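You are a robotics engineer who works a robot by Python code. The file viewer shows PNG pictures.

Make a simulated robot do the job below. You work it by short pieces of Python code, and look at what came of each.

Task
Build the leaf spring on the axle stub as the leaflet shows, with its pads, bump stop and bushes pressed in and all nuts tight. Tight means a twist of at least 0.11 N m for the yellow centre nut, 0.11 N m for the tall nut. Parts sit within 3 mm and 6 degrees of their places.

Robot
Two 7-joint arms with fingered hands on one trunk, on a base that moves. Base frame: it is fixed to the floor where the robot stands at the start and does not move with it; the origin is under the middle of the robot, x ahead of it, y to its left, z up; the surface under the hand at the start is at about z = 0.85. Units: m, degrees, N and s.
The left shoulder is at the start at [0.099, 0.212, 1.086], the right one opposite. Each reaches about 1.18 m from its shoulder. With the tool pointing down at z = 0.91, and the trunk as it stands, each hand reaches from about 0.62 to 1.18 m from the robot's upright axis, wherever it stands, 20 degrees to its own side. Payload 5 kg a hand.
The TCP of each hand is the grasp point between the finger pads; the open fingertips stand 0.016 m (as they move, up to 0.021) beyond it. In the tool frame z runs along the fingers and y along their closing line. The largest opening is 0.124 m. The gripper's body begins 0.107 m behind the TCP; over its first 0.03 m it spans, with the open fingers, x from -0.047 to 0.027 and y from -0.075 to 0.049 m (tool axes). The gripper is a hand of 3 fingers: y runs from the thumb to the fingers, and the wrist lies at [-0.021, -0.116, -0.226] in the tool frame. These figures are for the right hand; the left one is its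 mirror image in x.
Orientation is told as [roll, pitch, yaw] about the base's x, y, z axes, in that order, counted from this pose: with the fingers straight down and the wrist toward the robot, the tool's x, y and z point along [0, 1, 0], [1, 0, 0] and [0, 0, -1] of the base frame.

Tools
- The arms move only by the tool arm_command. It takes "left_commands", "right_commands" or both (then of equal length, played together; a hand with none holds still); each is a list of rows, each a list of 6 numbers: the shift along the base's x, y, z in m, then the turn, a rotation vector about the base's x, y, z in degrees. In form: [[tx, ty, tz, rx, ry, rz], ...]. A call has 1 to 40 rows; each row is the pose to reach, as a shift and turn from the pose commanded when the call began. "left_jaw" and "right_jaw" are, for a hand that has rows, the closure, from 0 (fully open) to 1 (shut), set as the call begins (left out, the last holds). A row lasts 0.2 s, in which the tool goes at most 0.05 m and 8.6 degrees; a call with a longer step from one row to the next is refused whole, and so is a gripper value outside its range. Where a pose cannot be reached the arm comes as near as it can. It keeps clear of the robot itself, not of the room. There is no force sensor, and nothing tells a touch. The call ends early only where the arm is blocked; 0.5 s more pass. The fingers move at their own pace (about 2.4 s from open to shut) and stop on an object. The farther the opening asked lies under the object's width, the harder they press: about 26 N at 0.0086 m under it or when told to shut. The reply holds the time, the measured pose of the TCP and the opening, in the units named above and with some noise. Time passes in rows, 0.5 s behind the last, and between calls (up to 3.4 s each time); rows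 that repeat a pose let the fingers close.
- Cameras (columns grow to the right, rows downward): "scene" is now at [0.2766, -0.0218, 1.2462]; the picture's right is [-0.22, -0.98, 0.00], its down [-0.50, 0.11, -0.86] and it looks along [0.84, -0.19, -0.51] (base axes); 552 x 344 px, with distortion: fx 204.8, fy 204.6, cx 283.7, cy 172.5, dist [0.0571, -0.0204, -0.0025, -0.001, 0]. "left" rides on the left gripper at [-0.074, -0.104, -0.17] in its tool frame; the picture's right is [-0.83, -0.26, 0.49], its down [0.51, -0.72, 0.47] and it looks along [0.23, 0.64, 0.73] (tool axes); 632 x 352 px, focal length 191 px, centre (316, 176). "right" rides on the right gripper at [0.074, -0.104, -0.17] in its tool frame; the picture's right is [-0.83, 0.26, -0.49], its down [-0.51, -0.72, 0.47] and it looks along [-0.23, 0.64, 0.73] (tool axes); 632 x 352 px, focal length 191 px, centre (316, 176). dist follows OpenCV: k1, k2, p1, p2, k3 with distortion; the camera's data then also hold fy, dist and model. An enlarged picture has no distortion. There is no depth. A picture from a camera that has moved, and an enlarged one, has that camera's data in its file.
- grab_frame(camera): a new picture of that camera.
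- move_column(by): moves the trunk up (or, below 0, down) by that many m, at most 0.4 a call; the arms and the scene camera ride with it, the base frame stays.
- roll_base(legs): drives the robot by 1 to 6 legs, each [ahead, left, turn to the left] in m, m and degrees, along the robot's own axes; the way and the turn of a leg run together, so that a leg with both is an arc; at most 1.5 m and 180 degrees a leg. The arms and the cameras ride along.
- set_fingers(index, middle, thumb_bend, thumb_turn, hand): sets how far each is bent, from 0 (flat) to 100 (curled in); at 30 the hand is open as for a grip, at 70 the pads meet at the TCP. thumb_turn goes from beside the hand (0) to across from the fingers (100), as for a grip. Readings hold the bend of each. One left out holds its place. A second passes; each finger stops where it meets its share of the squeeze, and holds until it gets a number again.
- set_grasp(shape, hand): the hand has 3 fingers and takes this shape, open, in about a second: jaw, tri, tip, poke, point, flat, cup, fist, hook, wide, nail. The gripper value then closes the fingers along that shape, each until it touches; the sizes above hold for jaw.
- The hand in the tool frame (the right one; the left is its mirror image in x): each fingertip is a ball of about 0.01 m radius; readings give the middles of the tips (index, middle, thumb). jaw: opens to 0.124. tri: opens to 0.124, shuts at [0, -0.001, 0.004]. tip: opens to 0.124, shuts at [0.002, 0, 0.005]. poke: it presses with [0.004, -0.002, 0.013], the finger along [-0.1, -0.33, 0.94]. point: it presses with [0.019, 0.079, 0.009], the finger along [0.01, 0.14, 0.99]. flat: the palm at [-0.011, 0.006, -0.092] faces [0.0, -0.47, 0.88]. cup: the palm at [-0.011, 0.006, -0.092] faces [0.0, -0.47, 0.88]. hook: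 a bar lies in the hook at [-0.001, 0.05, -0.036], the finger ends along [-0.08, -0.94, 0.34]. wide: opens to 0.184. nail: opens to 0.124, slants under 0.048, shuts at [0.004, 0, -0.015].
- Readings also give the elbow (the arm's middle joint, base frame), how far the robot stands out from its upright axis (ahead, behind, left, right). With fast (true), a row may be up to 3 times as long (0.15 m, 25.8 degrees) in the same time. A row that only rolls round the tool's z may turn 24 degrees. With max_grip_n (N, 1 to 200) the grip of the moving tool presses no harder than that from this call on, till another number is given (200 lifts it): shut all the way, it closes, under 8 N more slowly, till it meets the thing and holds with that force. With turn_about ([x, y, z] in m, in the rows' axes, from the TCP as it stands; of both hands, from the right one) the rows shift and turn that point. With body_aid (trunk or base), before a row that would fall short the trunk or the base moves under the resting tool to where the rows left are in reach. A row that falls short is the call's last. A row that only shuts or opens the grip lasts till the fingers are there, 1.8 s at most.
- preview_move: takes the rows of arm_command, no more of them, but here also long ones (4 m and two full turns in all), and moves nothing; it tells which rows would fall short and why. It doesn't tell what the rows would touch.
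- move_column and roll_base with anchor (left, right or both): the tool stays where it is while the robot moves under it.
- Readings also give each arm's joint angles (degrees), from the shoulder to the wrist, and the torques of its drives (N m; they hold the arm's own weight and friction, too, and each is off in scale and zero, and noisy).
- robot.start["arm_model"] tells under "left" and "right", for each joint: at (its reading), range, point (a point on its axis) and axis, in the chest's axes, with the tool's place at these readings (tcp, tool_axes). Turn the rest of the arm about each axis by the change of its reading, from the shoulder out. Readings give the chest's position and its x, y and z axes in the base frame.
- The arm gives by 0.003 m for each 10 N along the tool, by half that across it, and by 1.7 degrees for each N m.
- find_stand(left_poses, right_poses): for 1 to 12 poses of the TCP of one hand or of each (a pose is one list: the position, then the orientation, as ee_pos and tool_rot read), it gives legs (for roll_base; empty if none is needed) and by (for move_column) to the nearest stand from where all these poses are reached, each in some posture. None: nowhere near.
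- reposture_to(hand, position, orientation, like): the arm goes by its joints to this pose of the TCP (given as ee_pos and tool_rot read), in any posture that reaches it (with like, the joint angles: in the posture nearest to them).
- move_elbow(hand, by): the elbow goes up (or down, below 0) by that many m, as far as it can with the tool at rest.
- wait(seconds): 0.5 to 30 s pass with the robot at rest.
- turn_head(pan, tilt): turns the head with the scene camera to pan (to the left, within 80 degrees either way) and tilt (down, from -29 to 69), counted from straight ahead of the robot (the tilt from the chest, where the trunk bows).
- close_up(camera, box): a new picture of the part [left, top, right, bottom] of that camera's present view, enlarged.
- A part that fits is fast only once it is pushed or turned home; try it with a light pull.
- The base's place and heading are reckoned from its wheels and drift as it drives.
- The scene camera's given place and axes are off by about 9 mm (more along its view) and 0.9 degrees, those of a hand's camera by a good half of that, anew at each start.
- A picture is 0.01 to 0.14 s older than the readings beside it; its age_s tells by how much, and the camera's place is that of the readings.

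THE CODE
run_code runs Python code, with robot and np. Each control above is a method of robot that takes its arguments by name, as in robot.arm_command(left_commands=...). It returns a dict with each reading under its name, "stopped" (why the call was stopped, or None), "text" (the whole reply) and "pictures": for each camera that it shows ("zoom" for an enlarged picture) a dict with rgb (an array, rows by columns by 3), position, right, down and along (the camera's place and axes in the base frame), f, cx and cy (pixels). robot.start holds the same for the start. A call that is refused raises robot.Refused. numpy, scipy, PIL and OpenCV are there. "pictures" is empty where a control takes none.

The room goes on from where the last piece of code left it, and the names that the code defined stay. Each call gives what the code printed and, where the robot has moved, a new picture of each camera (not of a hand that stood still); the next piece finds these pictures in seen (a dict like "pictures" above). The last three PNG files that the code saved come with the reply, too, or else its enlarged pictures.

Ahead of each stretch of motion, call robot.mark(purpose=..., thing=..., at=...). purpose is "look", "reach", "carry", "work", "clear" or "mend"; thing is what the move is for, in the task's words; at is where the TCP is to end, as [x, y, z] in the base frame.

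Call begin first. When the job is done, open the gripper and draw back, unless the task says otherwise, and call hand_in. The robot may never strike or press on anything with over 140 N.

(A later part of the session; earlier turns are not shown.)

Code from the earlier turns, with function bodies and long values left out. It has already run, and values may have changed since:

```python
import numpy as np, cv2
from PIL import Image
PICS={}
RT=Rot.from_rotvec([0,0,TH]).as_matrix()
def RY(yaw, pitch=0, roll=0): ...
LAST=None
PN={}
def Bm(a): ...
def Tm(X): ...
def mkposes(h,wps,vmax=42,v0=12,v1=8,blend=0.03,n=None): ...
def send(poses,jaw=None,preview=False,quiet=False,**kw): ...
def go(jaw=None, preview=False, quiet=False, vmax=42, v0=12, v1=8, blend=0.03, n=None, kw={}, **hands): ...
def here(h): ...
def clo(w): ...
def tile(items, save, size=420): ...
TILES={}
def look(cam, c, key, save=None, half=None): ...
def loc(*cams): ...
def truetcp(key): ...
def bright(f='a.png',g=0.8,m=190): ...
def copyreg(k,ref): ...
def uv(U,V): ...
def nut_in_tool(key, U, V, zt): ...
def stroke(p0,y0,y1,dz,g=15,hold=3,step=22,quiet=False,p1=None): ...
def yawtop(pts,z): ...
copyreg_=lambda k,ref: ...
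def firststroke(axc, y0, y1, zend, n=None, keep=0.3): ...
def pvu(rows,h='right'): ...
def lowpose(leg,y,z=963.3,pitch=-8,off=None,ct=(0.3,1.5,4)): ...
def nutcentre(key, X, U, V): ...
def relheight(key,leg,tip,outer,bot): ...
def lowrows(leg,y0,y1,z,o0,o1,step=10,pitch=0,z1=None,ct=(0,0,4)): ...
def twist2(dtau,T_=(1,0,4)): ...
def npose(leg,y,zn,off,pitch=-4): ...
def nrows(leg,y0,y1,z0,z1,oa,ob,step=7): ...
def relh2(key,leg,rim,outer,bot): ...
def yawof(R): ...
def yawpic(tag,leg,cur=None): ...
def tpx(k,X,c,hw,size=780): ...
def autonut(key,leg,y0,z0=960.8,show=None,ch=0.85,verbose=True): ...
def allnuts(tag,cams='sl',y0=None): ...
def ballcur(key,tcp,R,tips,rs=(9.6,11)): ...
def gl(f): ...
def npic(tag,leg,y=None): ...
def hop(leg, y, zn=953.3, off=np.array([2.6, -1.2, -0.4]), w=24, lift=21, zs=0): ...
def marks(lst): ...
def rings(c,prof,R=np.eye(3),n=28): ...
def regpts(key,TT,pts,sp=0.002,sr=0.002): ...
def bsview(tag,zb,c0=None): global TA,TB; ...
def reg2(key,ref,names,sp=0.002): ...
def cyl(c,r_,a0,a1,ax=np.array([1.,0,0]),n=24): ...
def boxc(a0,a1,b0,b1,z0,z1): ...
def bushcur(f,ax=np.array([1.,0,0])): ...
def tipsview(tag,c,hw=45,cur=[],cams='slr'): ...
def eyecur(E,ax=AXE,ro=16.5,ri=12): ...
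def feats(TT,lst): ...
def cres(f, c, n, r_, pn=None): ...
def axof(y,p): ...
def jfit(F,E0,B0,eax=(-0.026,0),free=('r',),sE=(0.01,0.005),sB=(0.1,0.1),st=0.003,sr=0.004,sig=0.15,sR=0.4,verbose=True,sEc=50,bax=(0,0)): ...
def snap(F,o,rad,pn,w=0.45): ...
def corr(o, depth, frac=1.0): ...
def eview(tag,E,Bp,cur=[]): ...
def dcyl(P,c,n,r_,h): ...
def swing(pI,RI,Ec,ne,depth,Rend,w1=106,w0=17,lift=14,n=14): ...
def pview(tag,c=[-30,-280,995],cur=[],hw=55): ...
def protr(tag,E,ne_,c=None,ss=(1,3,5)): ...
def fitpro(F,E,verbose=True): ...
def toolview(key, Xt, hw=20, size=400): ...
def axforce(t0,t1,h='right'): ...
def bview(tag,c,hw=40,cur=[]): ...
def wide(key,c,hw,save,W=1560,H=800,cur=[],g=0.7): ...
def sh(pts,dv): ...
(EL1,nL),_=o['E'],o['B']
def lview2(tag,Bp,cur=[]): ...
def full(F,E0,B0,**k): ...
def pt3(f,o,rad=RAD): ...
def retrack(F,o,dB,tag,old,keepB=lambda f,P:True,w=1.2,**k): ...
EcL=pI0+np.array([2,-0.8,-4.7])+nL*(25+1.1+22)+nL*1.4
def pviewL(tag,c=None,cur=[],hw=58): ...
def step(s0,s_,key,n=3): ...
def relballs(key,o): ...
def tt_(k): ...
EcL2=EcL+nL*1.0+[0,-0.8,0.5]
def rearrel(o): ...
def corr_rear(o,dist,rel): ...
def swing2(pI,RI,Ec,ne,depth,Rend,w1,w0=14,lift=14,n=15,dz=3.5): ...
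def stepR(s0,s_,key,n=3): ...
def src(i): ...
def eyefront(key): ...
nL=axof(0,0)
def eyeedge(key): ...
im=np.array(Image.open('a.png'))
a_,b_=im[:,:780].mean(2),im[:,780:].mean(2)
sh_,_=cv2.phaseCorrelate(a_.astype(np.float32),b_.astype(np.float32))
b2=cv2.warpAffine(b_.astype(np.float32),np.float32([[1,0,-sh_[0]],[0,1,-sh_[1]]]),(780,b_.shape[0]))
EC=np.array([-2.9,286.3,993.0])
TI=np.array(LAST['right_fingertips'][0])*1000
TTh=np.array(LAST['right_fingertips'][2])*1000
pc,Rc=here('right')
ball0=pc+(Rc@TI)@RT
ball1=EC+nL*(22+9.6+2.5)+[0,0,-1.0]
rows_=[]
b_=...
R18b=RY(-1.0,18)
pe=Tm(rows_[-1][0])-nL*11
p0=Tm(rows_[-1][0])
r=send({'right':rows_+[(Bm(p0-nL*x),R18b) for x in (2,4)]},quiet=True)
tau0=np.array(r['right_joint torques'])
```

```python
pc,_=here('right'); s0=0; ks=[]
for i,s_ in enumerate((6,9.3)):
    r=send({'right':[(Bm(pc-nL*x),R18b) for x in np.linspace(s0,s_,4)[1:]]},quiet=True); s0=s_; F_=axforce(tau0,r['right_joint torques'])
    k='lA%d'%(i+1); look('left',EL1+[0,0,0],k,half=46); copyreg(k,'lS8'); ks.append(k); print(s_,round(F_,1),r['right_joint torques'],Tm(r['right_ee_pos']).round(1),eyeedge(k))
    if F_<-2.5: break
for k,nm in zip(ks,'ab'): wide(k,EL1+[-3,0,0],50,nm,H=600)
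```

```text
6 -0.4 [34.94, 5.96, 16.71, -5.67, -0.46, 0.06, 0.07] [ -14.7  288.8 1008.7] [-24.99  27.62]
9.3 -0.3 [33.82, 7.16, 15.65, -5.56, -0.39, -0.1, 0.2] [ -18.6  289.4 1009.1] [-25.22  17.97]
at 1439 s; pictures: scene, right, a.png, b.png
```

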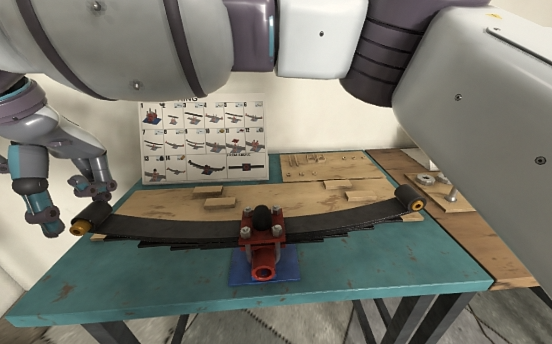

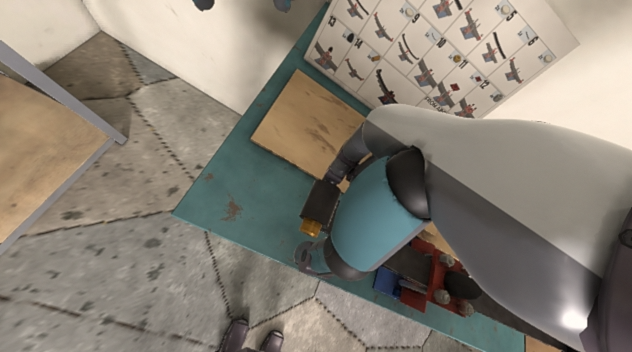

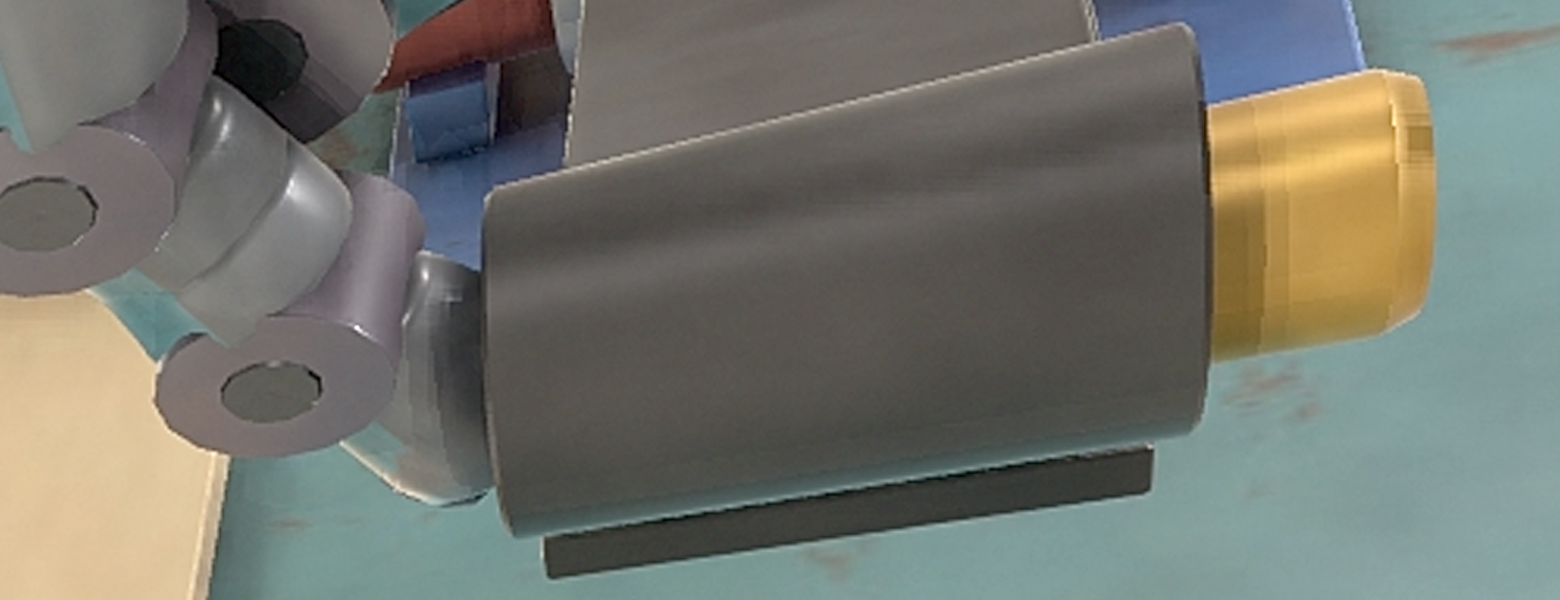

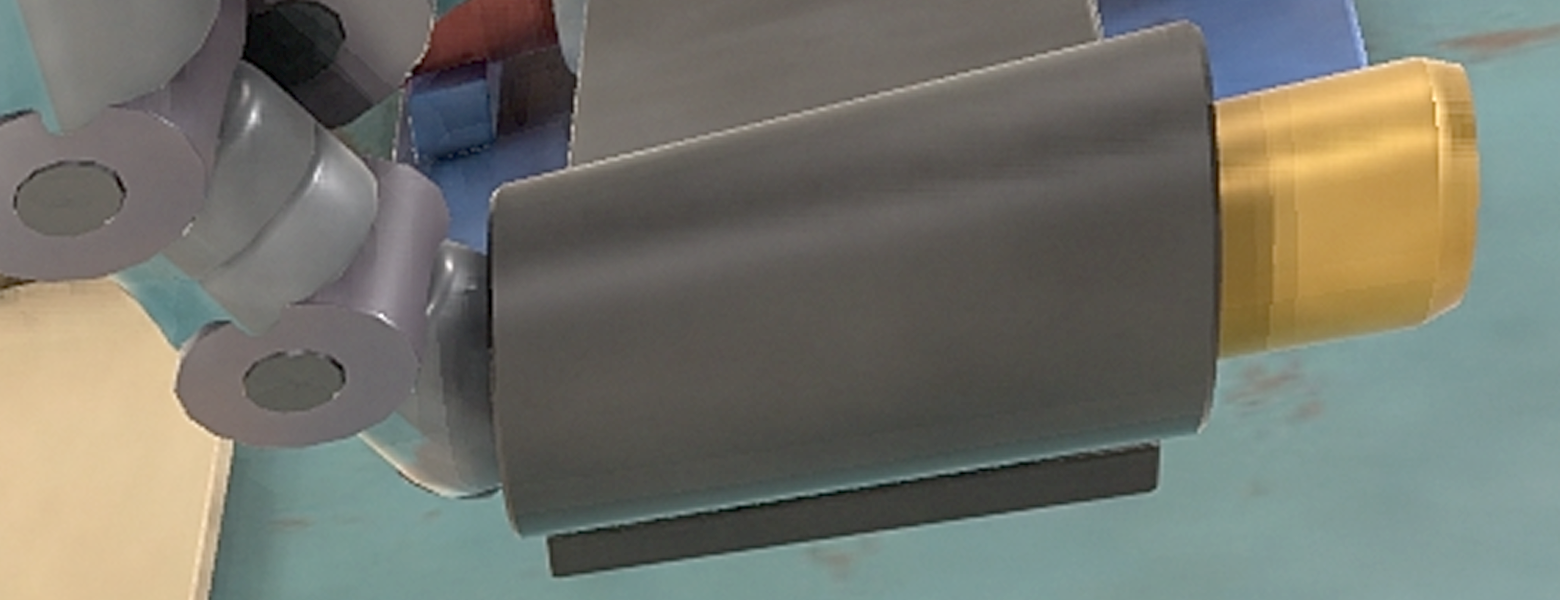

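```python
pc,Rc=here('right'); RF=RY(89.5,-3,-6); MID=np.array([0.5,-1,3.8])
EC=np.array([-3.1,285.3,993.6]); bm=EC-nL*(22+11.0); GF=bm-(RF@MID)@RT; print(GF)
w=[(pc+nL*12+[0,0,2],Rc),(pc+nL*17+[0,0,30],RY(8,15)),([-20,286,1042],RY(55,5,-3)),(GF+[-4,0,38],RF),(GF+[-2,0,22],RF)]
rows_=mkposes('right',[(Bm(p),R) for p,R in w],25,6,6,0.012)
mn=[]
for p,R in rows_:
    m_=99
    for t_,r_ in ((TI,9.6),(TTh,11)):
        P=Tm(p)+(R@np.array(t_))@RT; m_=min(m_,dcyl(P,EC,nL,16.7,22)-r_,dcyl(P,EC-10.3*nL,nL,10.4,25)-r_)
    mn.append(round(m_,1))
print(mn)
if pvu(rows_) and min(mn[3:])>2:
    r=send({'right':rows_},quiet=True)
    r=go(right=[(GF,RF)],jaw={'right':clo(31)},vmax=6,v0=3,v1=4)
    loc('scene'); look('scene',EL1+[-32,0,0],'sA3',half=28); look('right',EL1+[-32,0,0],'rA3',half=45); look('left',EL1+[-25,0,0],'lA3',half=36); copyreg('lA3','lS8')
    tile([(k,EL1+[-35,0,0],32,[]) for k in ('sA3','rA3','lA3')],'a',size=530); bright('a.png')
```

```text
[-35.993  286.0972 997.4785]
[np.float64(-5.1), np.float64(2.0), np.float64(4.9), np.float64(11.4), np.float64(12.0), np.float64(12.1), np.float64(12.6), np.float64(13.5), np.float64(14.8), np.float64(16.6), np.float64(18.6), np.float64(20.6), np.float64(22.5), np.float64(24.3), np.float64(25.9), np.float64(27.0), np.float64(27.9), np.float64(28.8), np.float64(29.4), np.float64(29.9), np.float64(30.5), np.float64(30.7), np.float64(28.3), np.float64(23.4), np.float64(20.5)]
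25 every row is in reach
clock 1445.8 stopped None
right T [-35.1 287.2 998.2] rpy [-5.7 -2.9 89.2] w 0.03 tip bend [61.0, 93.0, 60.0, 100.0] 
   tips [[0.0024, 0.0221, 0.0047], [-0.013, -0.0034, -0.0579], [-0.0004, -0.0252, 0.0024]] 
   q [132.4, 8.4, -77.8, 107.2, 86.8, -62.5, 10.5] tau [36.28, 1.3, 17.74, -3.29, -0.13, 1.09, 0.22] elbow [-0.001 -0.272  1.133]
autoreg [('scene', 45)]
at 1446 s; pictures: scene, right, a.png
```

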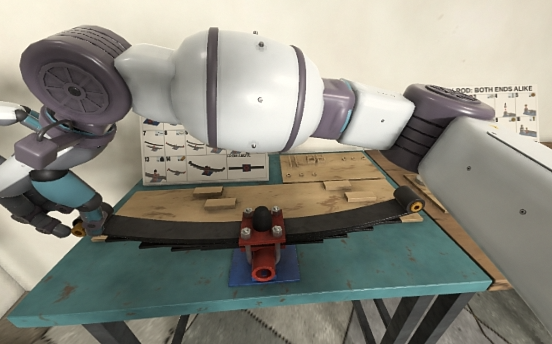

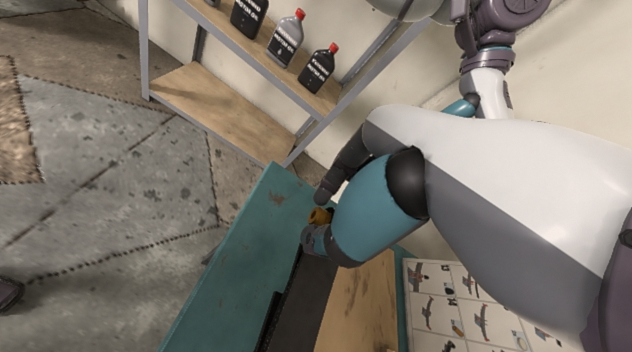

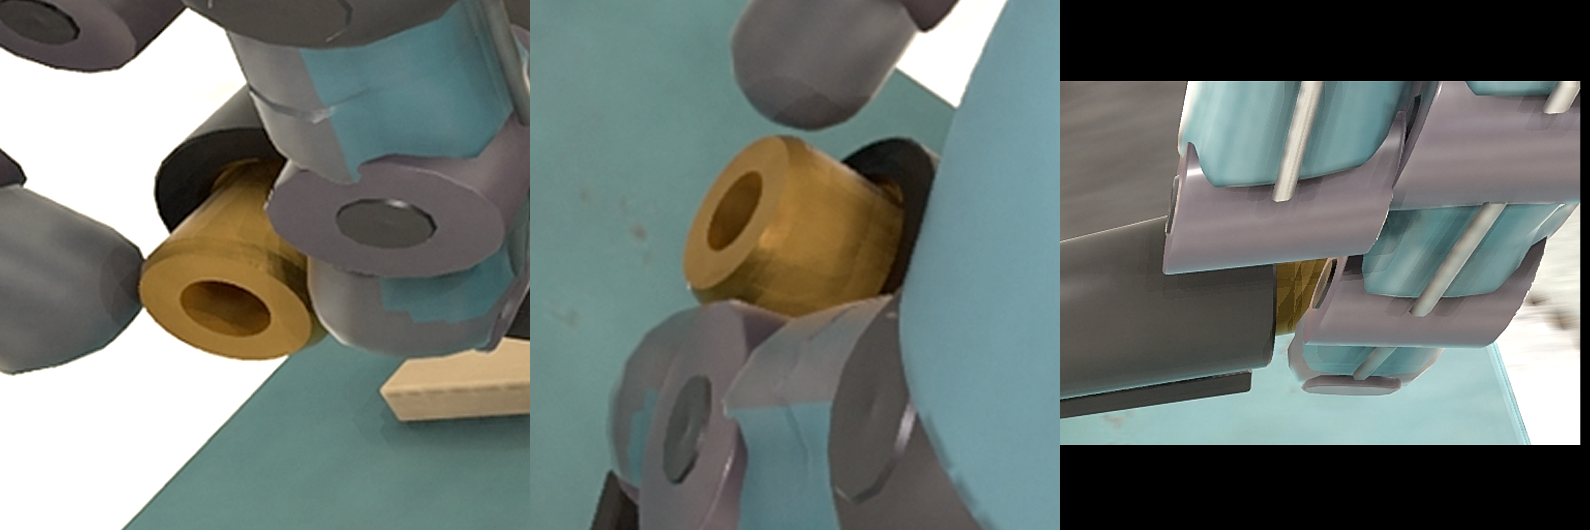

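```python
tile([(k,EL1+[-28,0,0],34,[]) for k in ('sA3','rA3')],'a',size=780); bright('a.png'); TA=dict(TILES)
TC,dv=wide('lA3',EL1+[-12,0,0],45,'c',H=700)
```

```text
at 1446 s; pictures: a.png, c.png
```

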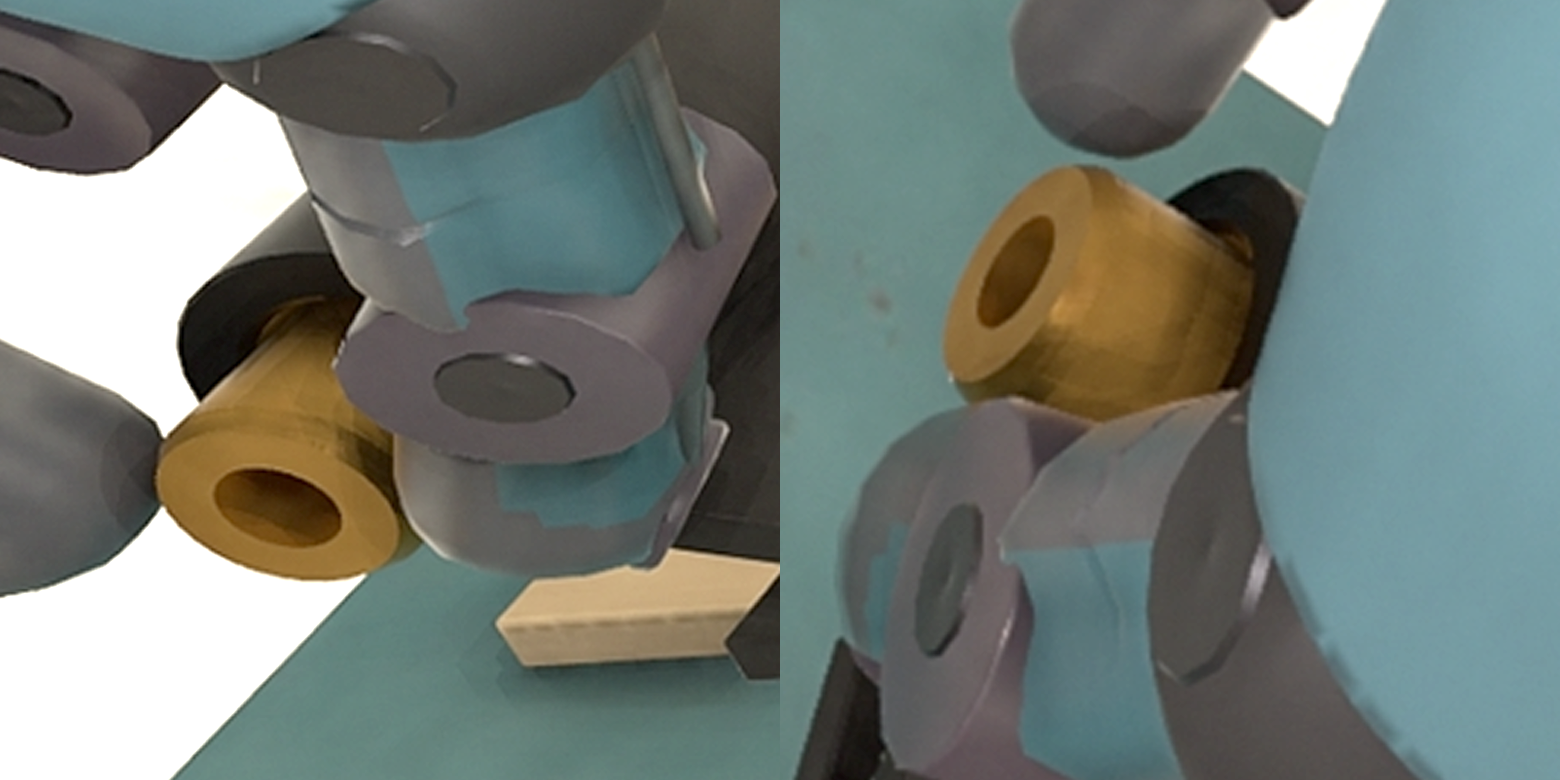

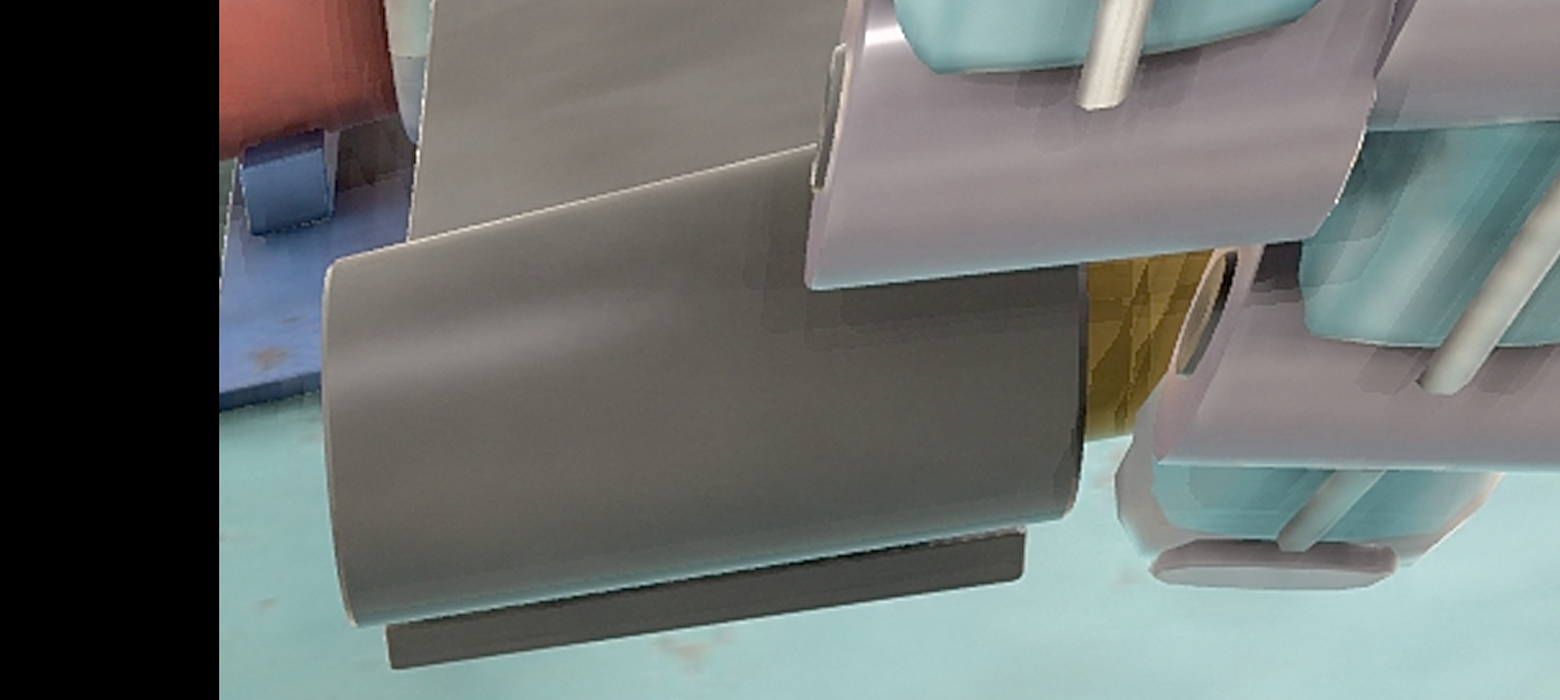

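```python
FS=feats(TA,[('B','c',-25,'rf',[(160,485),(180,455),(230,440),(300,445),(360,470),(398,530),(365,570),(310,579),(240,565),(185,532),(1075,168),(1090,200),(1075,270),(1040,330),(990,372),(945,340),(965,270),(1010,200),(1045,175)]),
 ('E','c',-21.5,'Ro',[(179,340),(195,295),(235,265),(290,252),(190,390),(1185,192),(1225,172),(1260,170)]),('B','s',0,'rb',[(200,402),(240,358),(1140,186),(1200,222)]),('E','s',0,'Ro',[(250,242),(300,197)])])
FL=feats(TC,[('E','s',0,'Ro',sh([(400,244),(600,196),(780,152),(400,620),(700,574),(1000,527)],dv)),('E','c',21.7,'Ro',sh([(322,370),(326,290),(335,530)],dv)),('E','c',-21.7,'Ro',sh([(1087,320),(1084,440)],dv)),('B','s',0,'rb',sh([(1110,438)],dv))])
kwf=dict(sR=0.05,sEc=1.5,st=0.004,sr=0.002,free=('l','r'),eax=(0,0),sE=(0.004,0.003),sB=(0.004,0.004),bax=(0,0))
oA,FA,pn=full(FS+FL,np.array([0,285,992.]),np.array([-10.5,285,991.7]),**kwf)
for q in pn: PN[q]=pn[q]
def relballsF(key,o):
    t,R=PICS[key]['tcp']; tt=truetcp(key); tips=LAST['right_fingertips']; E_,n_=o['E']
    for nm,t_ in (('index',tips[0]),('thumb',tips[2])):
        P=tt+(R@np.array(t_)*1000)@RT-E_; print(nm,'from front face',round(-P@n_-22,1),'lateral',(P-n_*(P@n_))[1:].round(1))
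    print('stand-out',round((E_-o['B'][0])@n_+3,1),'true-cmd',(tt-here('right')[0]).round(1))
relballsF('rA3',oA)
```

```text
eye [ -1.55 284.38 993.19] [ 1.     0.002 -0.002] bush [-12.25 284.32 992.68] [1.    0.001 0.   ] {'Ro': np.float64(16.75), 'Ri': np.float64(10.7), 'rb': np.float64(10.46), 'rf': np.float64(9.25), 'rh': np.float64(4.8)}
tip depth, off b, off z, yaw, pitch [36.3  -0.05 -0.48 -0.03  0.1 ] +- [0.18 0.25 0.22 0.29 0.26] rms 0.068 max 0.27
cam [ 0.5 -3.5 -1.8] [0.04 0.09 0.08]
cam [ 3.1 -0.5 -0.6] [-0.01 -0.01 -0.02]
index from front face 11.8 lateral [23.8  0.5]
thumb from front face 10.0 lateral [-23.6   0.6]
stand-out 13.7 true-cmd [ 2.2 -0.3  0. ]
at 1446 s; pictures: none, as the robot has not moved
```

```python
RF2=RY(88,-3,-6); G5=GF+[1.4,0,-0.5]
robot.mark(purpose='mend',thing='draw the second orange bush out of the left eye',at=list(Bm(G5-22*nL)))
r=send({'right':[(Bm(G5),RF2)]},quiet=True)
r=send({'right':[(Bm(G5),RF2)]},jaw={'right':1.0},max_grip_n=3,quiet=True); print(r['right_gripper_width'])
look('right',EL1+[-35,0,0],'rA4',half=45)
r=send({'right':[(Bm(G5-nL*x),RF2) for x in (1.5,3.5,6)]})
look('right',EL1+[-35,0,0],'rA5',half=45); loc('scene'); look('scene',EL1+[-35,0,0],'sA5',half=28)
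tile([(k,EL1+[-35,0,0],30,[]) for k in ('rA4','rA5','sA5')],'a',size=530); bright('a.png')
```

```text
0.0093
clock 1449.1 stopped None
right T [-39.6 286.6 999.2] rpy [-5.8 -2.8 87.9] w 0.0028 tip bend [63.0, 93.0, 68.0, 100.0] 
   tips [[0.0014, 0.0164, 0.0075], [-0.0129, -0.0034, -0.0569], [-0.002, -0.0197, 0.0052]] 
   q [132.7, 8.5, -77.9, 108.1, 85.6, -62.6, 13.0] tau [34.69, -0.2, 15.23, -2.02, 0.06, 1.03, 0.13] elbow [-0.002 -0.272  1.134]
autoreg [('scene', 50)]
at 1449 s; pictures: scene, right, a.png
```

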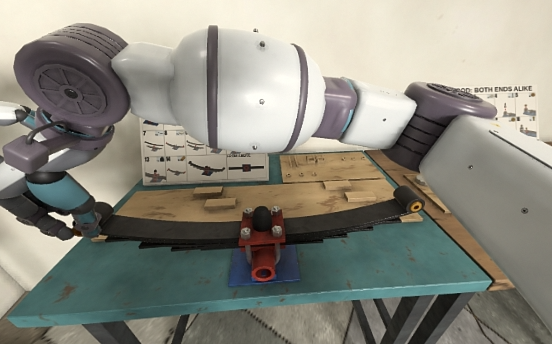

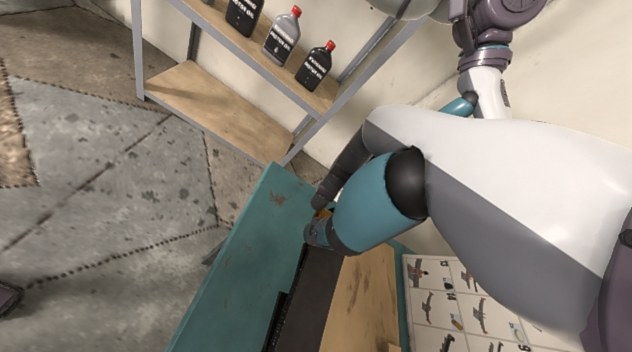

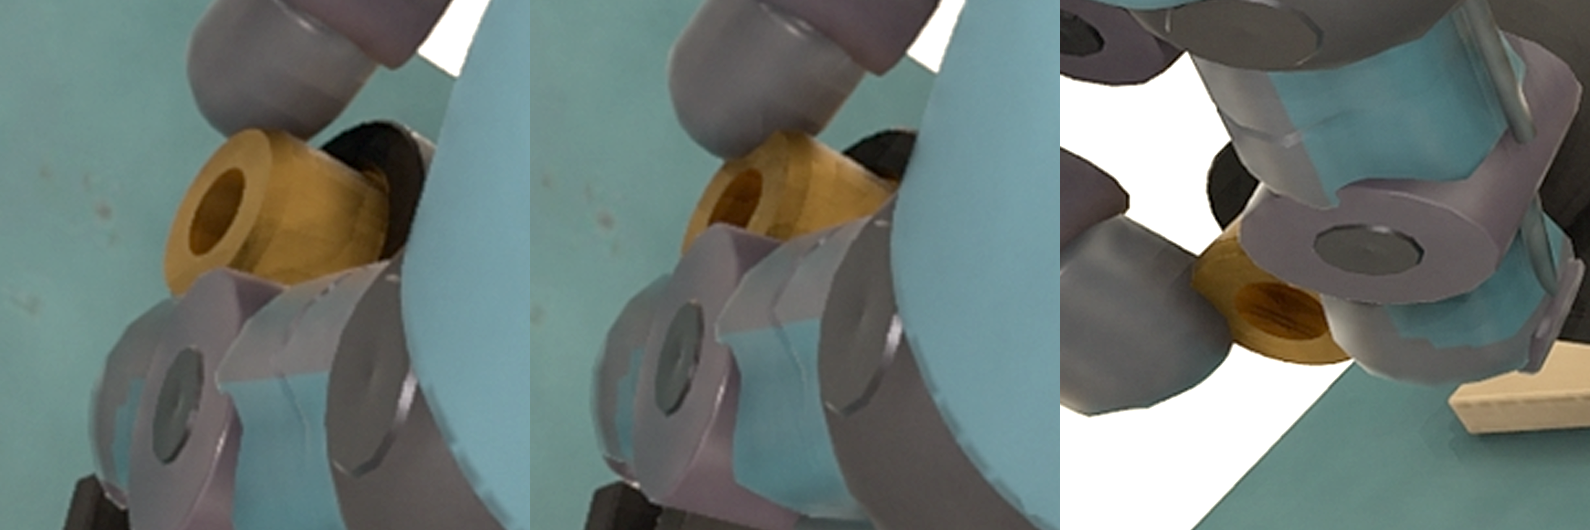

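```python
look('left',EL1+[-25,0,0],'lA5',half=40); copyreg('lA5','lA3')
tile([(k,EL1+[-28,0,0],30,[]) for k in ('sA3','sA5')],'a',size=780); bright('a.png'); TA=dict(TILES)
tile([(k,EL1+[-28,0,0],30,[]) for k in ('rA4','rA5')],'b',size=780); bright('b.png')
TC,dv=wide('lA5',EL1+[-12,0,0],45,'c',H=700)
```

```text
at 1449 s; pictures: a.png, b.png, c.png
```

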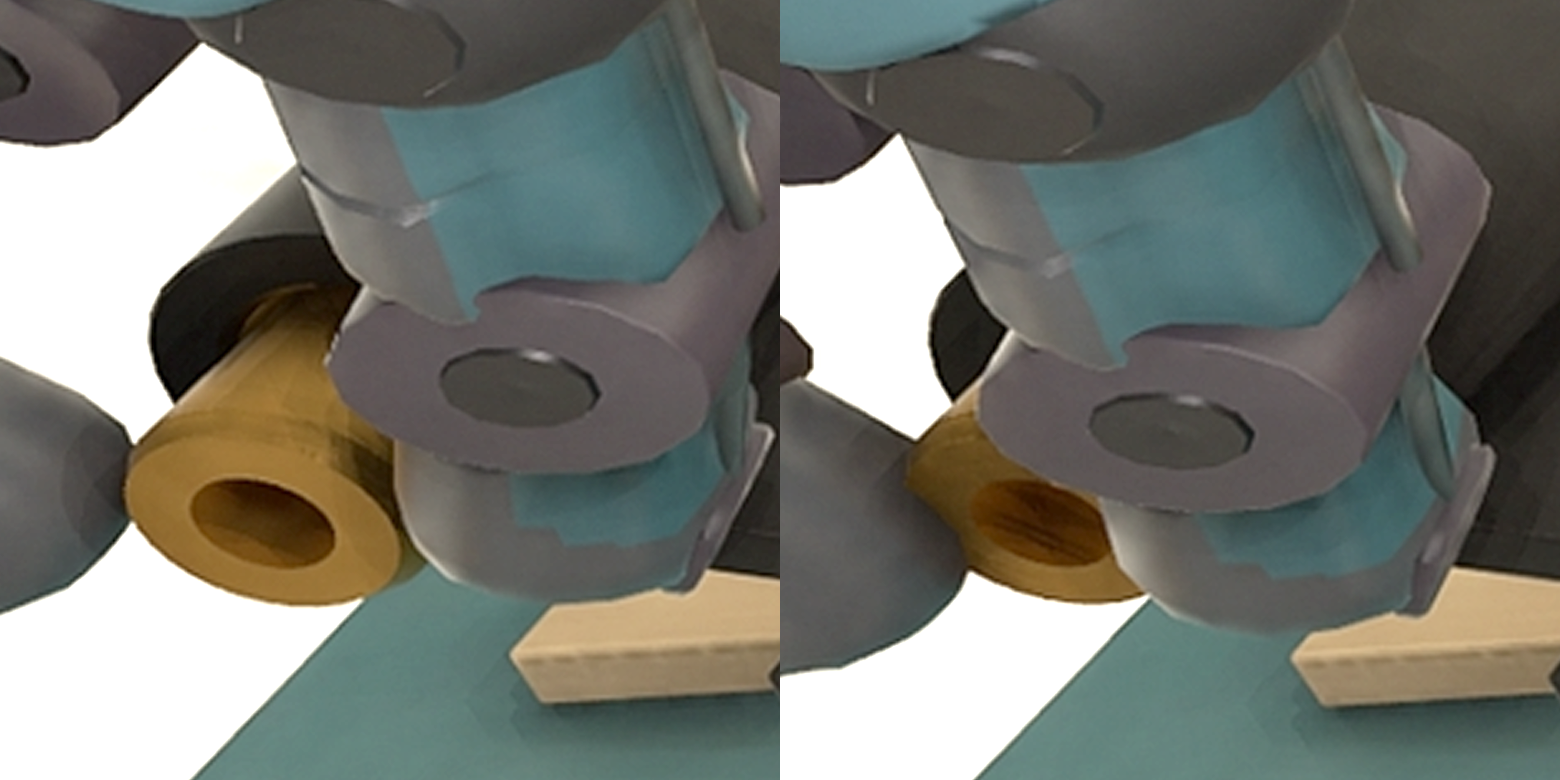

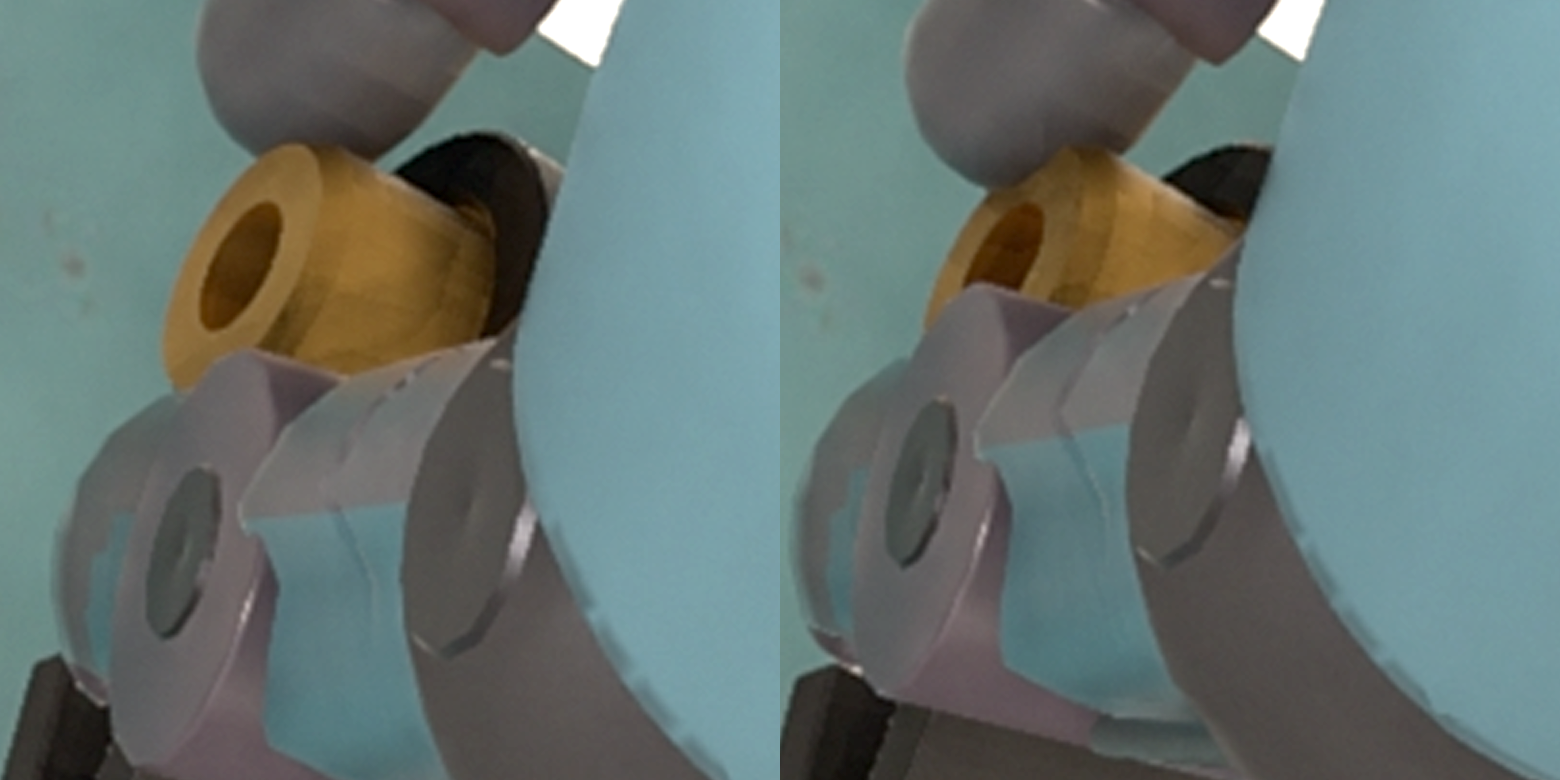

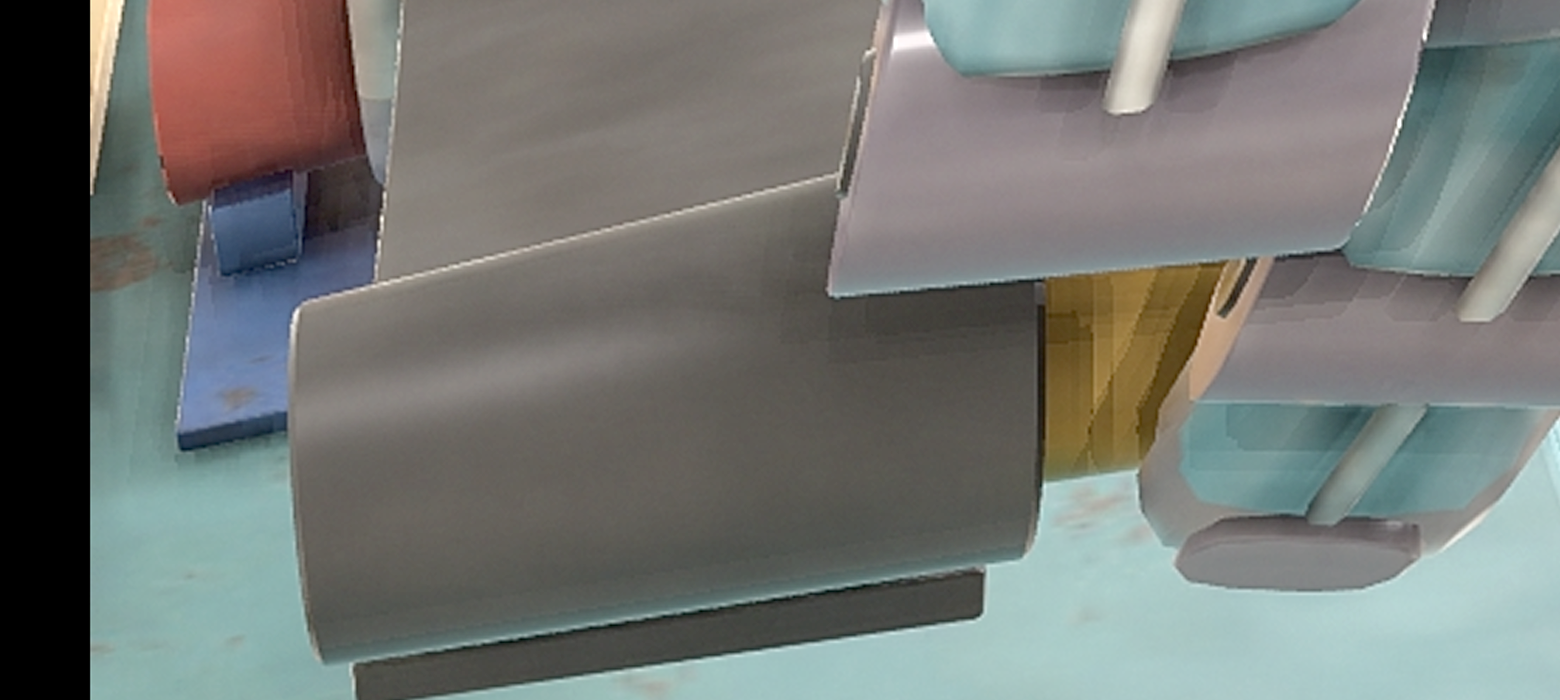

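```python
print([k for k in PICS if k[:2] in('rS','lS')])
def tcpT(k): return truetcp(k)
tile([(k,tcpT(k)+[0,0,-4],30,[]) for k in ('rS2','rS3','rS4','rS5')],'a',size=395); bright('a.png')
tile([(k,tcpT(k)+[0,0,-4],30,[]) for k in ('rA3','rA4','rA5')],'b',size=395); bright('b.png')
print(PICS['rA4'].keys()); print([ (k,Tm(PICS[k]['tcp'][0]).round(1)) for k in ('rA3','rA4','rA5')], G5)
```

```text
['rS0', 'lS0', 'rS1', 'lS1', 'rS2', 'lS2', 'rS3', 'rS4', 'lS4', 'rS5', 'rS6', 'lS6', 'rS7', 'lS7', 'rS8', 'lS8']
Traceback (most recent call last):
  File "code684", line 3, in <module>
    tile([(k,tcpT(k)+[0,0,-4],30,[]) for k in ('rS2','rS3','rS4','rS5')],'a',size=395); bright('a.png')
             ~~~~^^^
  File "code684", line 2, in tcpT
    def tcpT(k): return truetcp(k)
                        ~~~~~~~^^^
  File "code179", line 4, in truetcp
    p=PICS[key]; x=PN[p['pose']]; t,R=p['tcp']; return Tm(t+x[:3]+np.cross(x[3:],t-p['position']))
                   ~~^^^^^^^^^^^
KeyError: 'right@1371.7'
at 1449 s; pictures: none, as the robot has not moved
```

```python
def handtile(keys,nm,size=395,hw=30):
    ims=[]
    for k in keys:
        p=PICS[k]; t,R=p['tcp']; c=t+R@np.array([0,0,0.004]); C=np.array(p['position'])
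        z=(c-C)/np.linalg.norm(c-C); y=-R[:,1]; y=y-z*(y@z); y/=np.linalg.norm(y); x=np.cross(y,z)
        g=(np.arange(size)+.5-size/2)/size*2*hw/1000; X,Y=np.meshgrid(g,g); P=c+X[...,None]*x+Y[...,None]*y; d=P-C
        zz=d@np.array(p['along']); u=p['cx']+p['f']*(d@np.array(p['right']))/zz; v=p['cy']+p['f']*(d@np.array(p['down']))/zz
        ims.append(cv2.remap(p['rgb'],(u-.5).astype(np.float32),(v-.5).astype(np.float32),cv2.INTER_CUBIC))
    Image.fromarray(np.hstack(ims)).save(nm+'.png'); bright(nm+'.png')
handtile(('rS2','rS3','rS4','rS5'),'a'); handtile(('rA3','rA4','rA5'),'b')
print([ (k,Tm(PICS[k]['tcp'][0]).round(1)) for k in ('rA3','rA4','rA5')], G5)
```

```text
[('rA3', array([-37. , 286.3, 998.1])), ('rA4', array([ -37.4,  286.7, 1000.8])), ('rA5', array([-40.9, 284.7, 997.9]))] [-34.593  286.0972 996.9785]
at 1449 s; pictures: a.png, b.png
```

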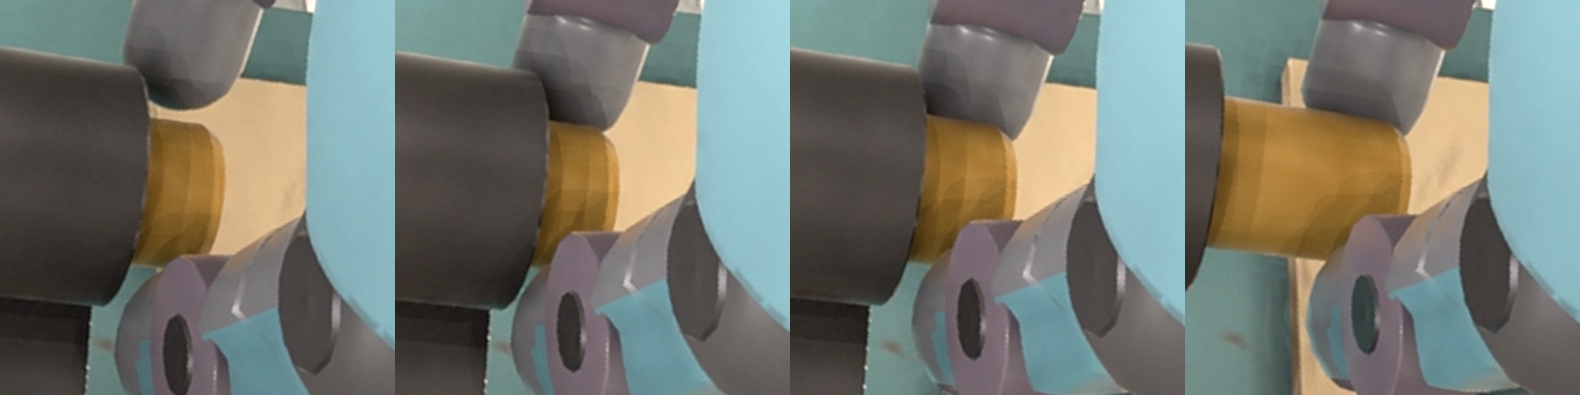

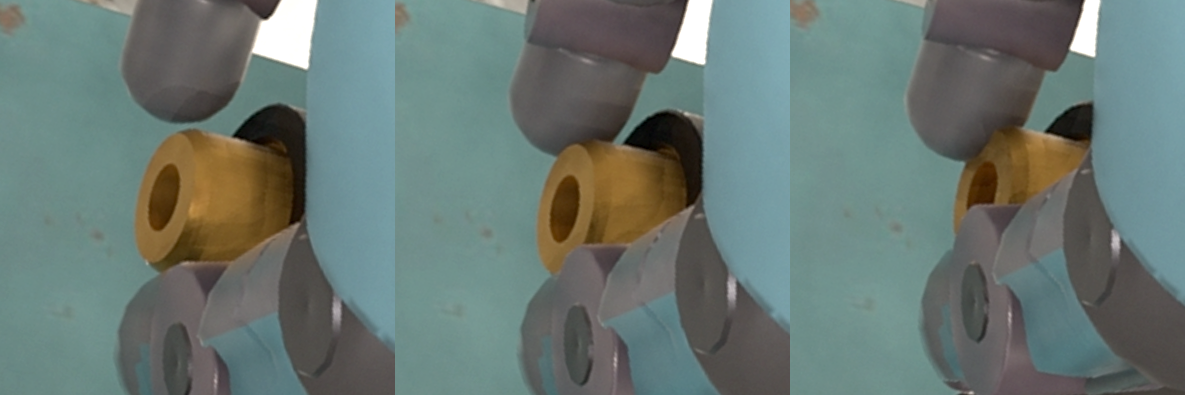

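```python
RF3=RY(85,-3,-6); G6=GF+[1.2,0,0.3]; pc,Rc=here('right')
r=send({'right':[(Bm(pc),Rc),(Bm(pc),RY(87,-3,-6)),(Bm(pc+(G6-pc)*0.4),RY(86,-3,-6)),(Bm(pc+(G6-pc)*0.8),RF3),(Bm(G6),RF3)]},jaw={'right':clo(30)},max_grip_n=6)
look('right',EL1+[-35,0,0],'rA6',half=45)
r=send({'right':[(Bm(G6),RF3)]},jaw={'right':clo(20)})
look('right',EL1+[-35,0,0],'rA7',half=45); loc('scene'); look('scene',EL1+[-35,0,0],'sA7',half=28); look('left',EL1+[-25,0,0],'lA7',half=40); copyreg('lA7','lA3')
handtile(('rA3','rA6','rA7'),'b',size=520)
tile([(k,EL1+[-28,0,0],30,[]) for k in ('sA7','lA7')],'a',size=780); bright('a.png')
```

```text
clock 1451.5 stopped None
right T [-35.4 287.3 998.4] rpy [-5.7 -2.8 84.8] w 0.0323 tip bend [60.0, 93.0, 61.0, 100.0] 
   tips [[0.0011, 0.0243, 0.0051], [-0.0129, -0.0034, -0.0569], [0.0005, -0.027, 0.0045]] 
   q [133.2, 8.4, -78.4, 108.2, 83.8, -63.1, 16.7] tau [35.58, 1.99, 16.84, -2.53, -0.32, 1.19, -0.04] elbow [-0.002 -0.27   1.138]
clock 1452.4 stopped None
right T [-35.3 286.9 998.4] rpy [-5.8 -2.8 84.8] w 0.0188 tip bend [62.0, 93.0, 64.0, 100.0] 
   tips [[0.003, 0.0198, 0.0063], [-0.0117, -0.0036, -0.0569], [0.0003, -0.022, 0.0034]] 
   q [133.1, 8.5, -78.4, 108.2, 83.8, -63.0, 16.6] tau [34.73, 0.47, 17.02, -3.39, -0.4, 1.17, 0.05] elbow [-0.005 -0.271  1.138]
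autoreg [('scene', 48)]
at 1452 s; pictures: scene, right, b.png, a.png
```

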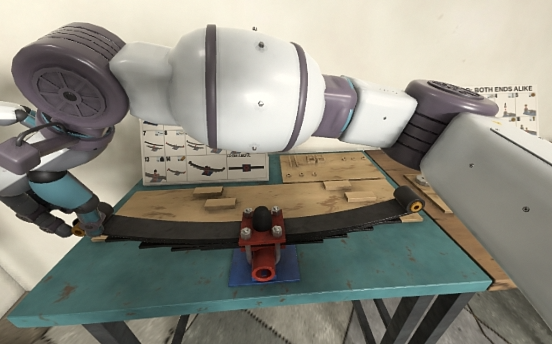

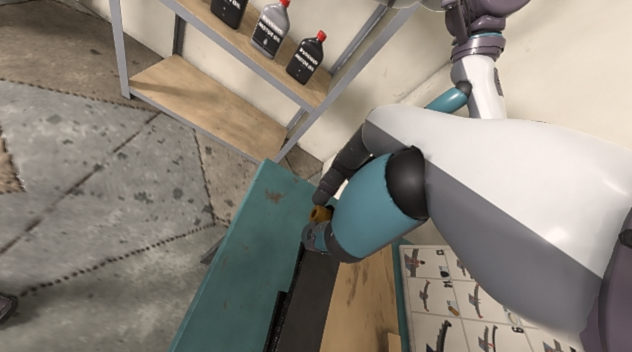

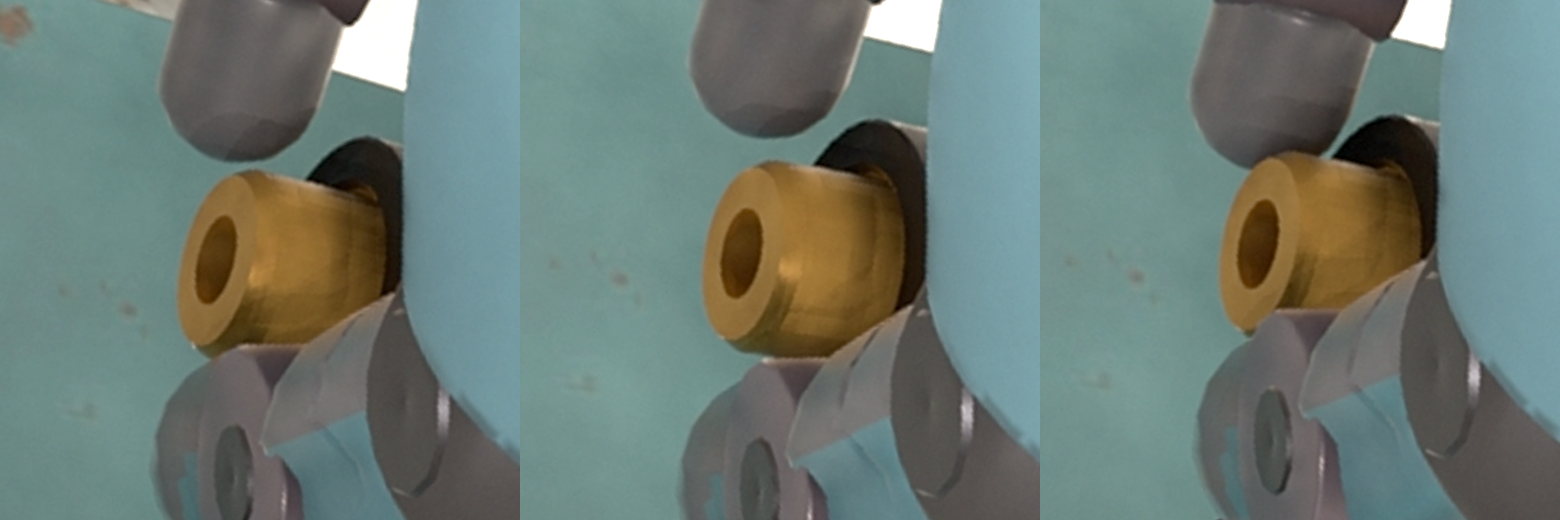

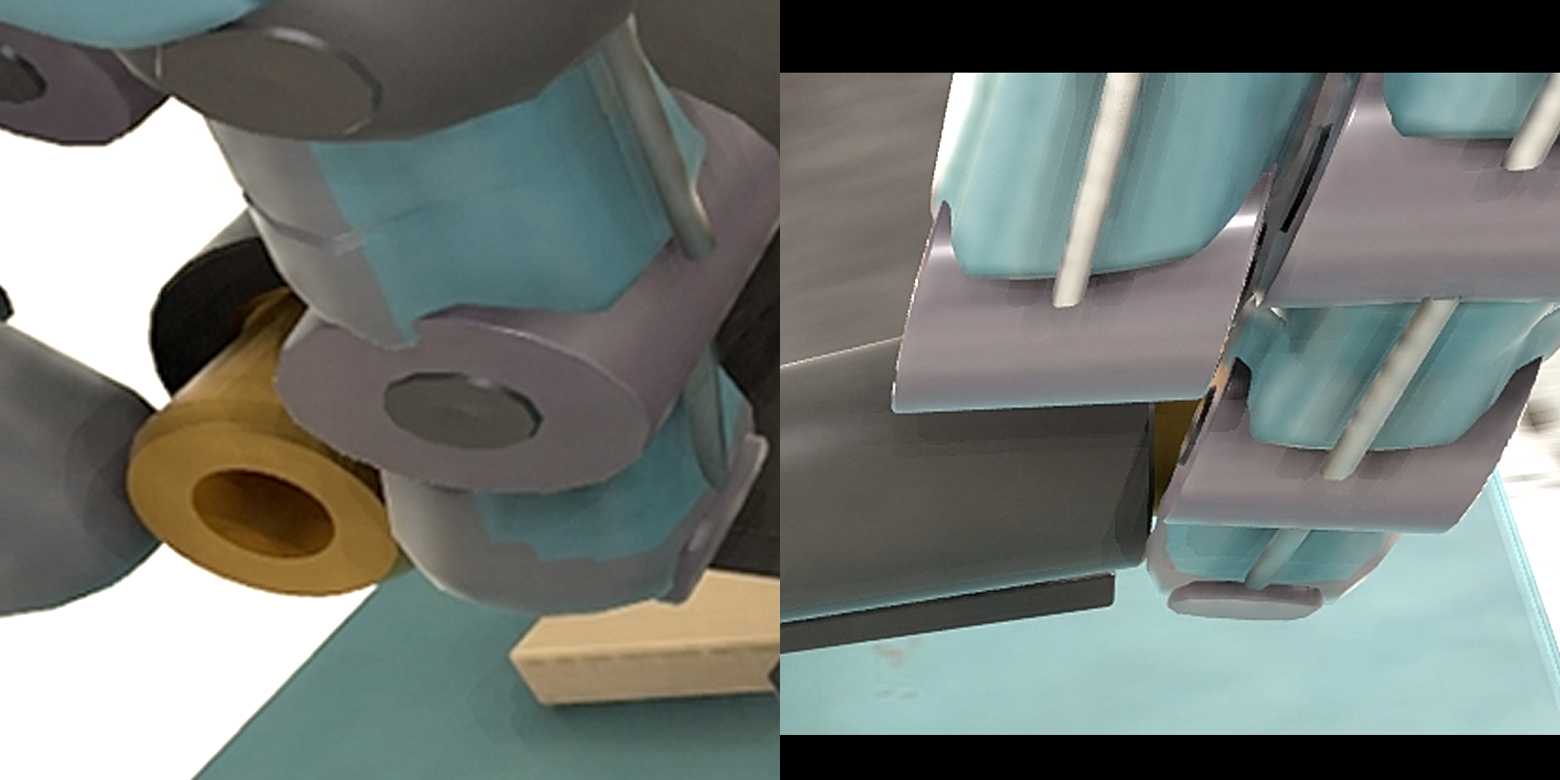

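```python
r=send({'right':[(Bm(G6-nL*x+[0,0,-0.3]),RF3) for x in (1,2.5,4.5)]})
look('right',EL1+[-35,0,0],'rA8',half=45); look('scene',EL1+[-35,0,0],'sA8',half=28); copyreg('sA8','sA7')
handtile(('rA7','rA8'),'b',size=600)
tile([(k,EL1+[-28,0,0],30,[]) for k in ('sA7','sA8')],'a',size=600); bright('a.png')
```

```text
clock 1453.5 stopped None
right T [-39.8 285.9 998. ] rpy [-5.8 -2.8 84.8] w 0.0187 tip bend [62.0, 93.0, 64.0, 100.0] 
   tips [[0.0014, 0.0202, 0.0056], [-0.0122, -0.0043, -0.0566], [-0.0001, -0.0212, 0.0044]] 
   q [133.2, 8.4, -78.4, 108.8, 83.5, -63.1, 17.3] tau [34.49, 0.5, 16.37, -4.33, -0.38, 1.15, 0.07] elbow [-0.004 -0.27   1.139]
at 1453 s; pictures: scene, right, b.png, a.png
```

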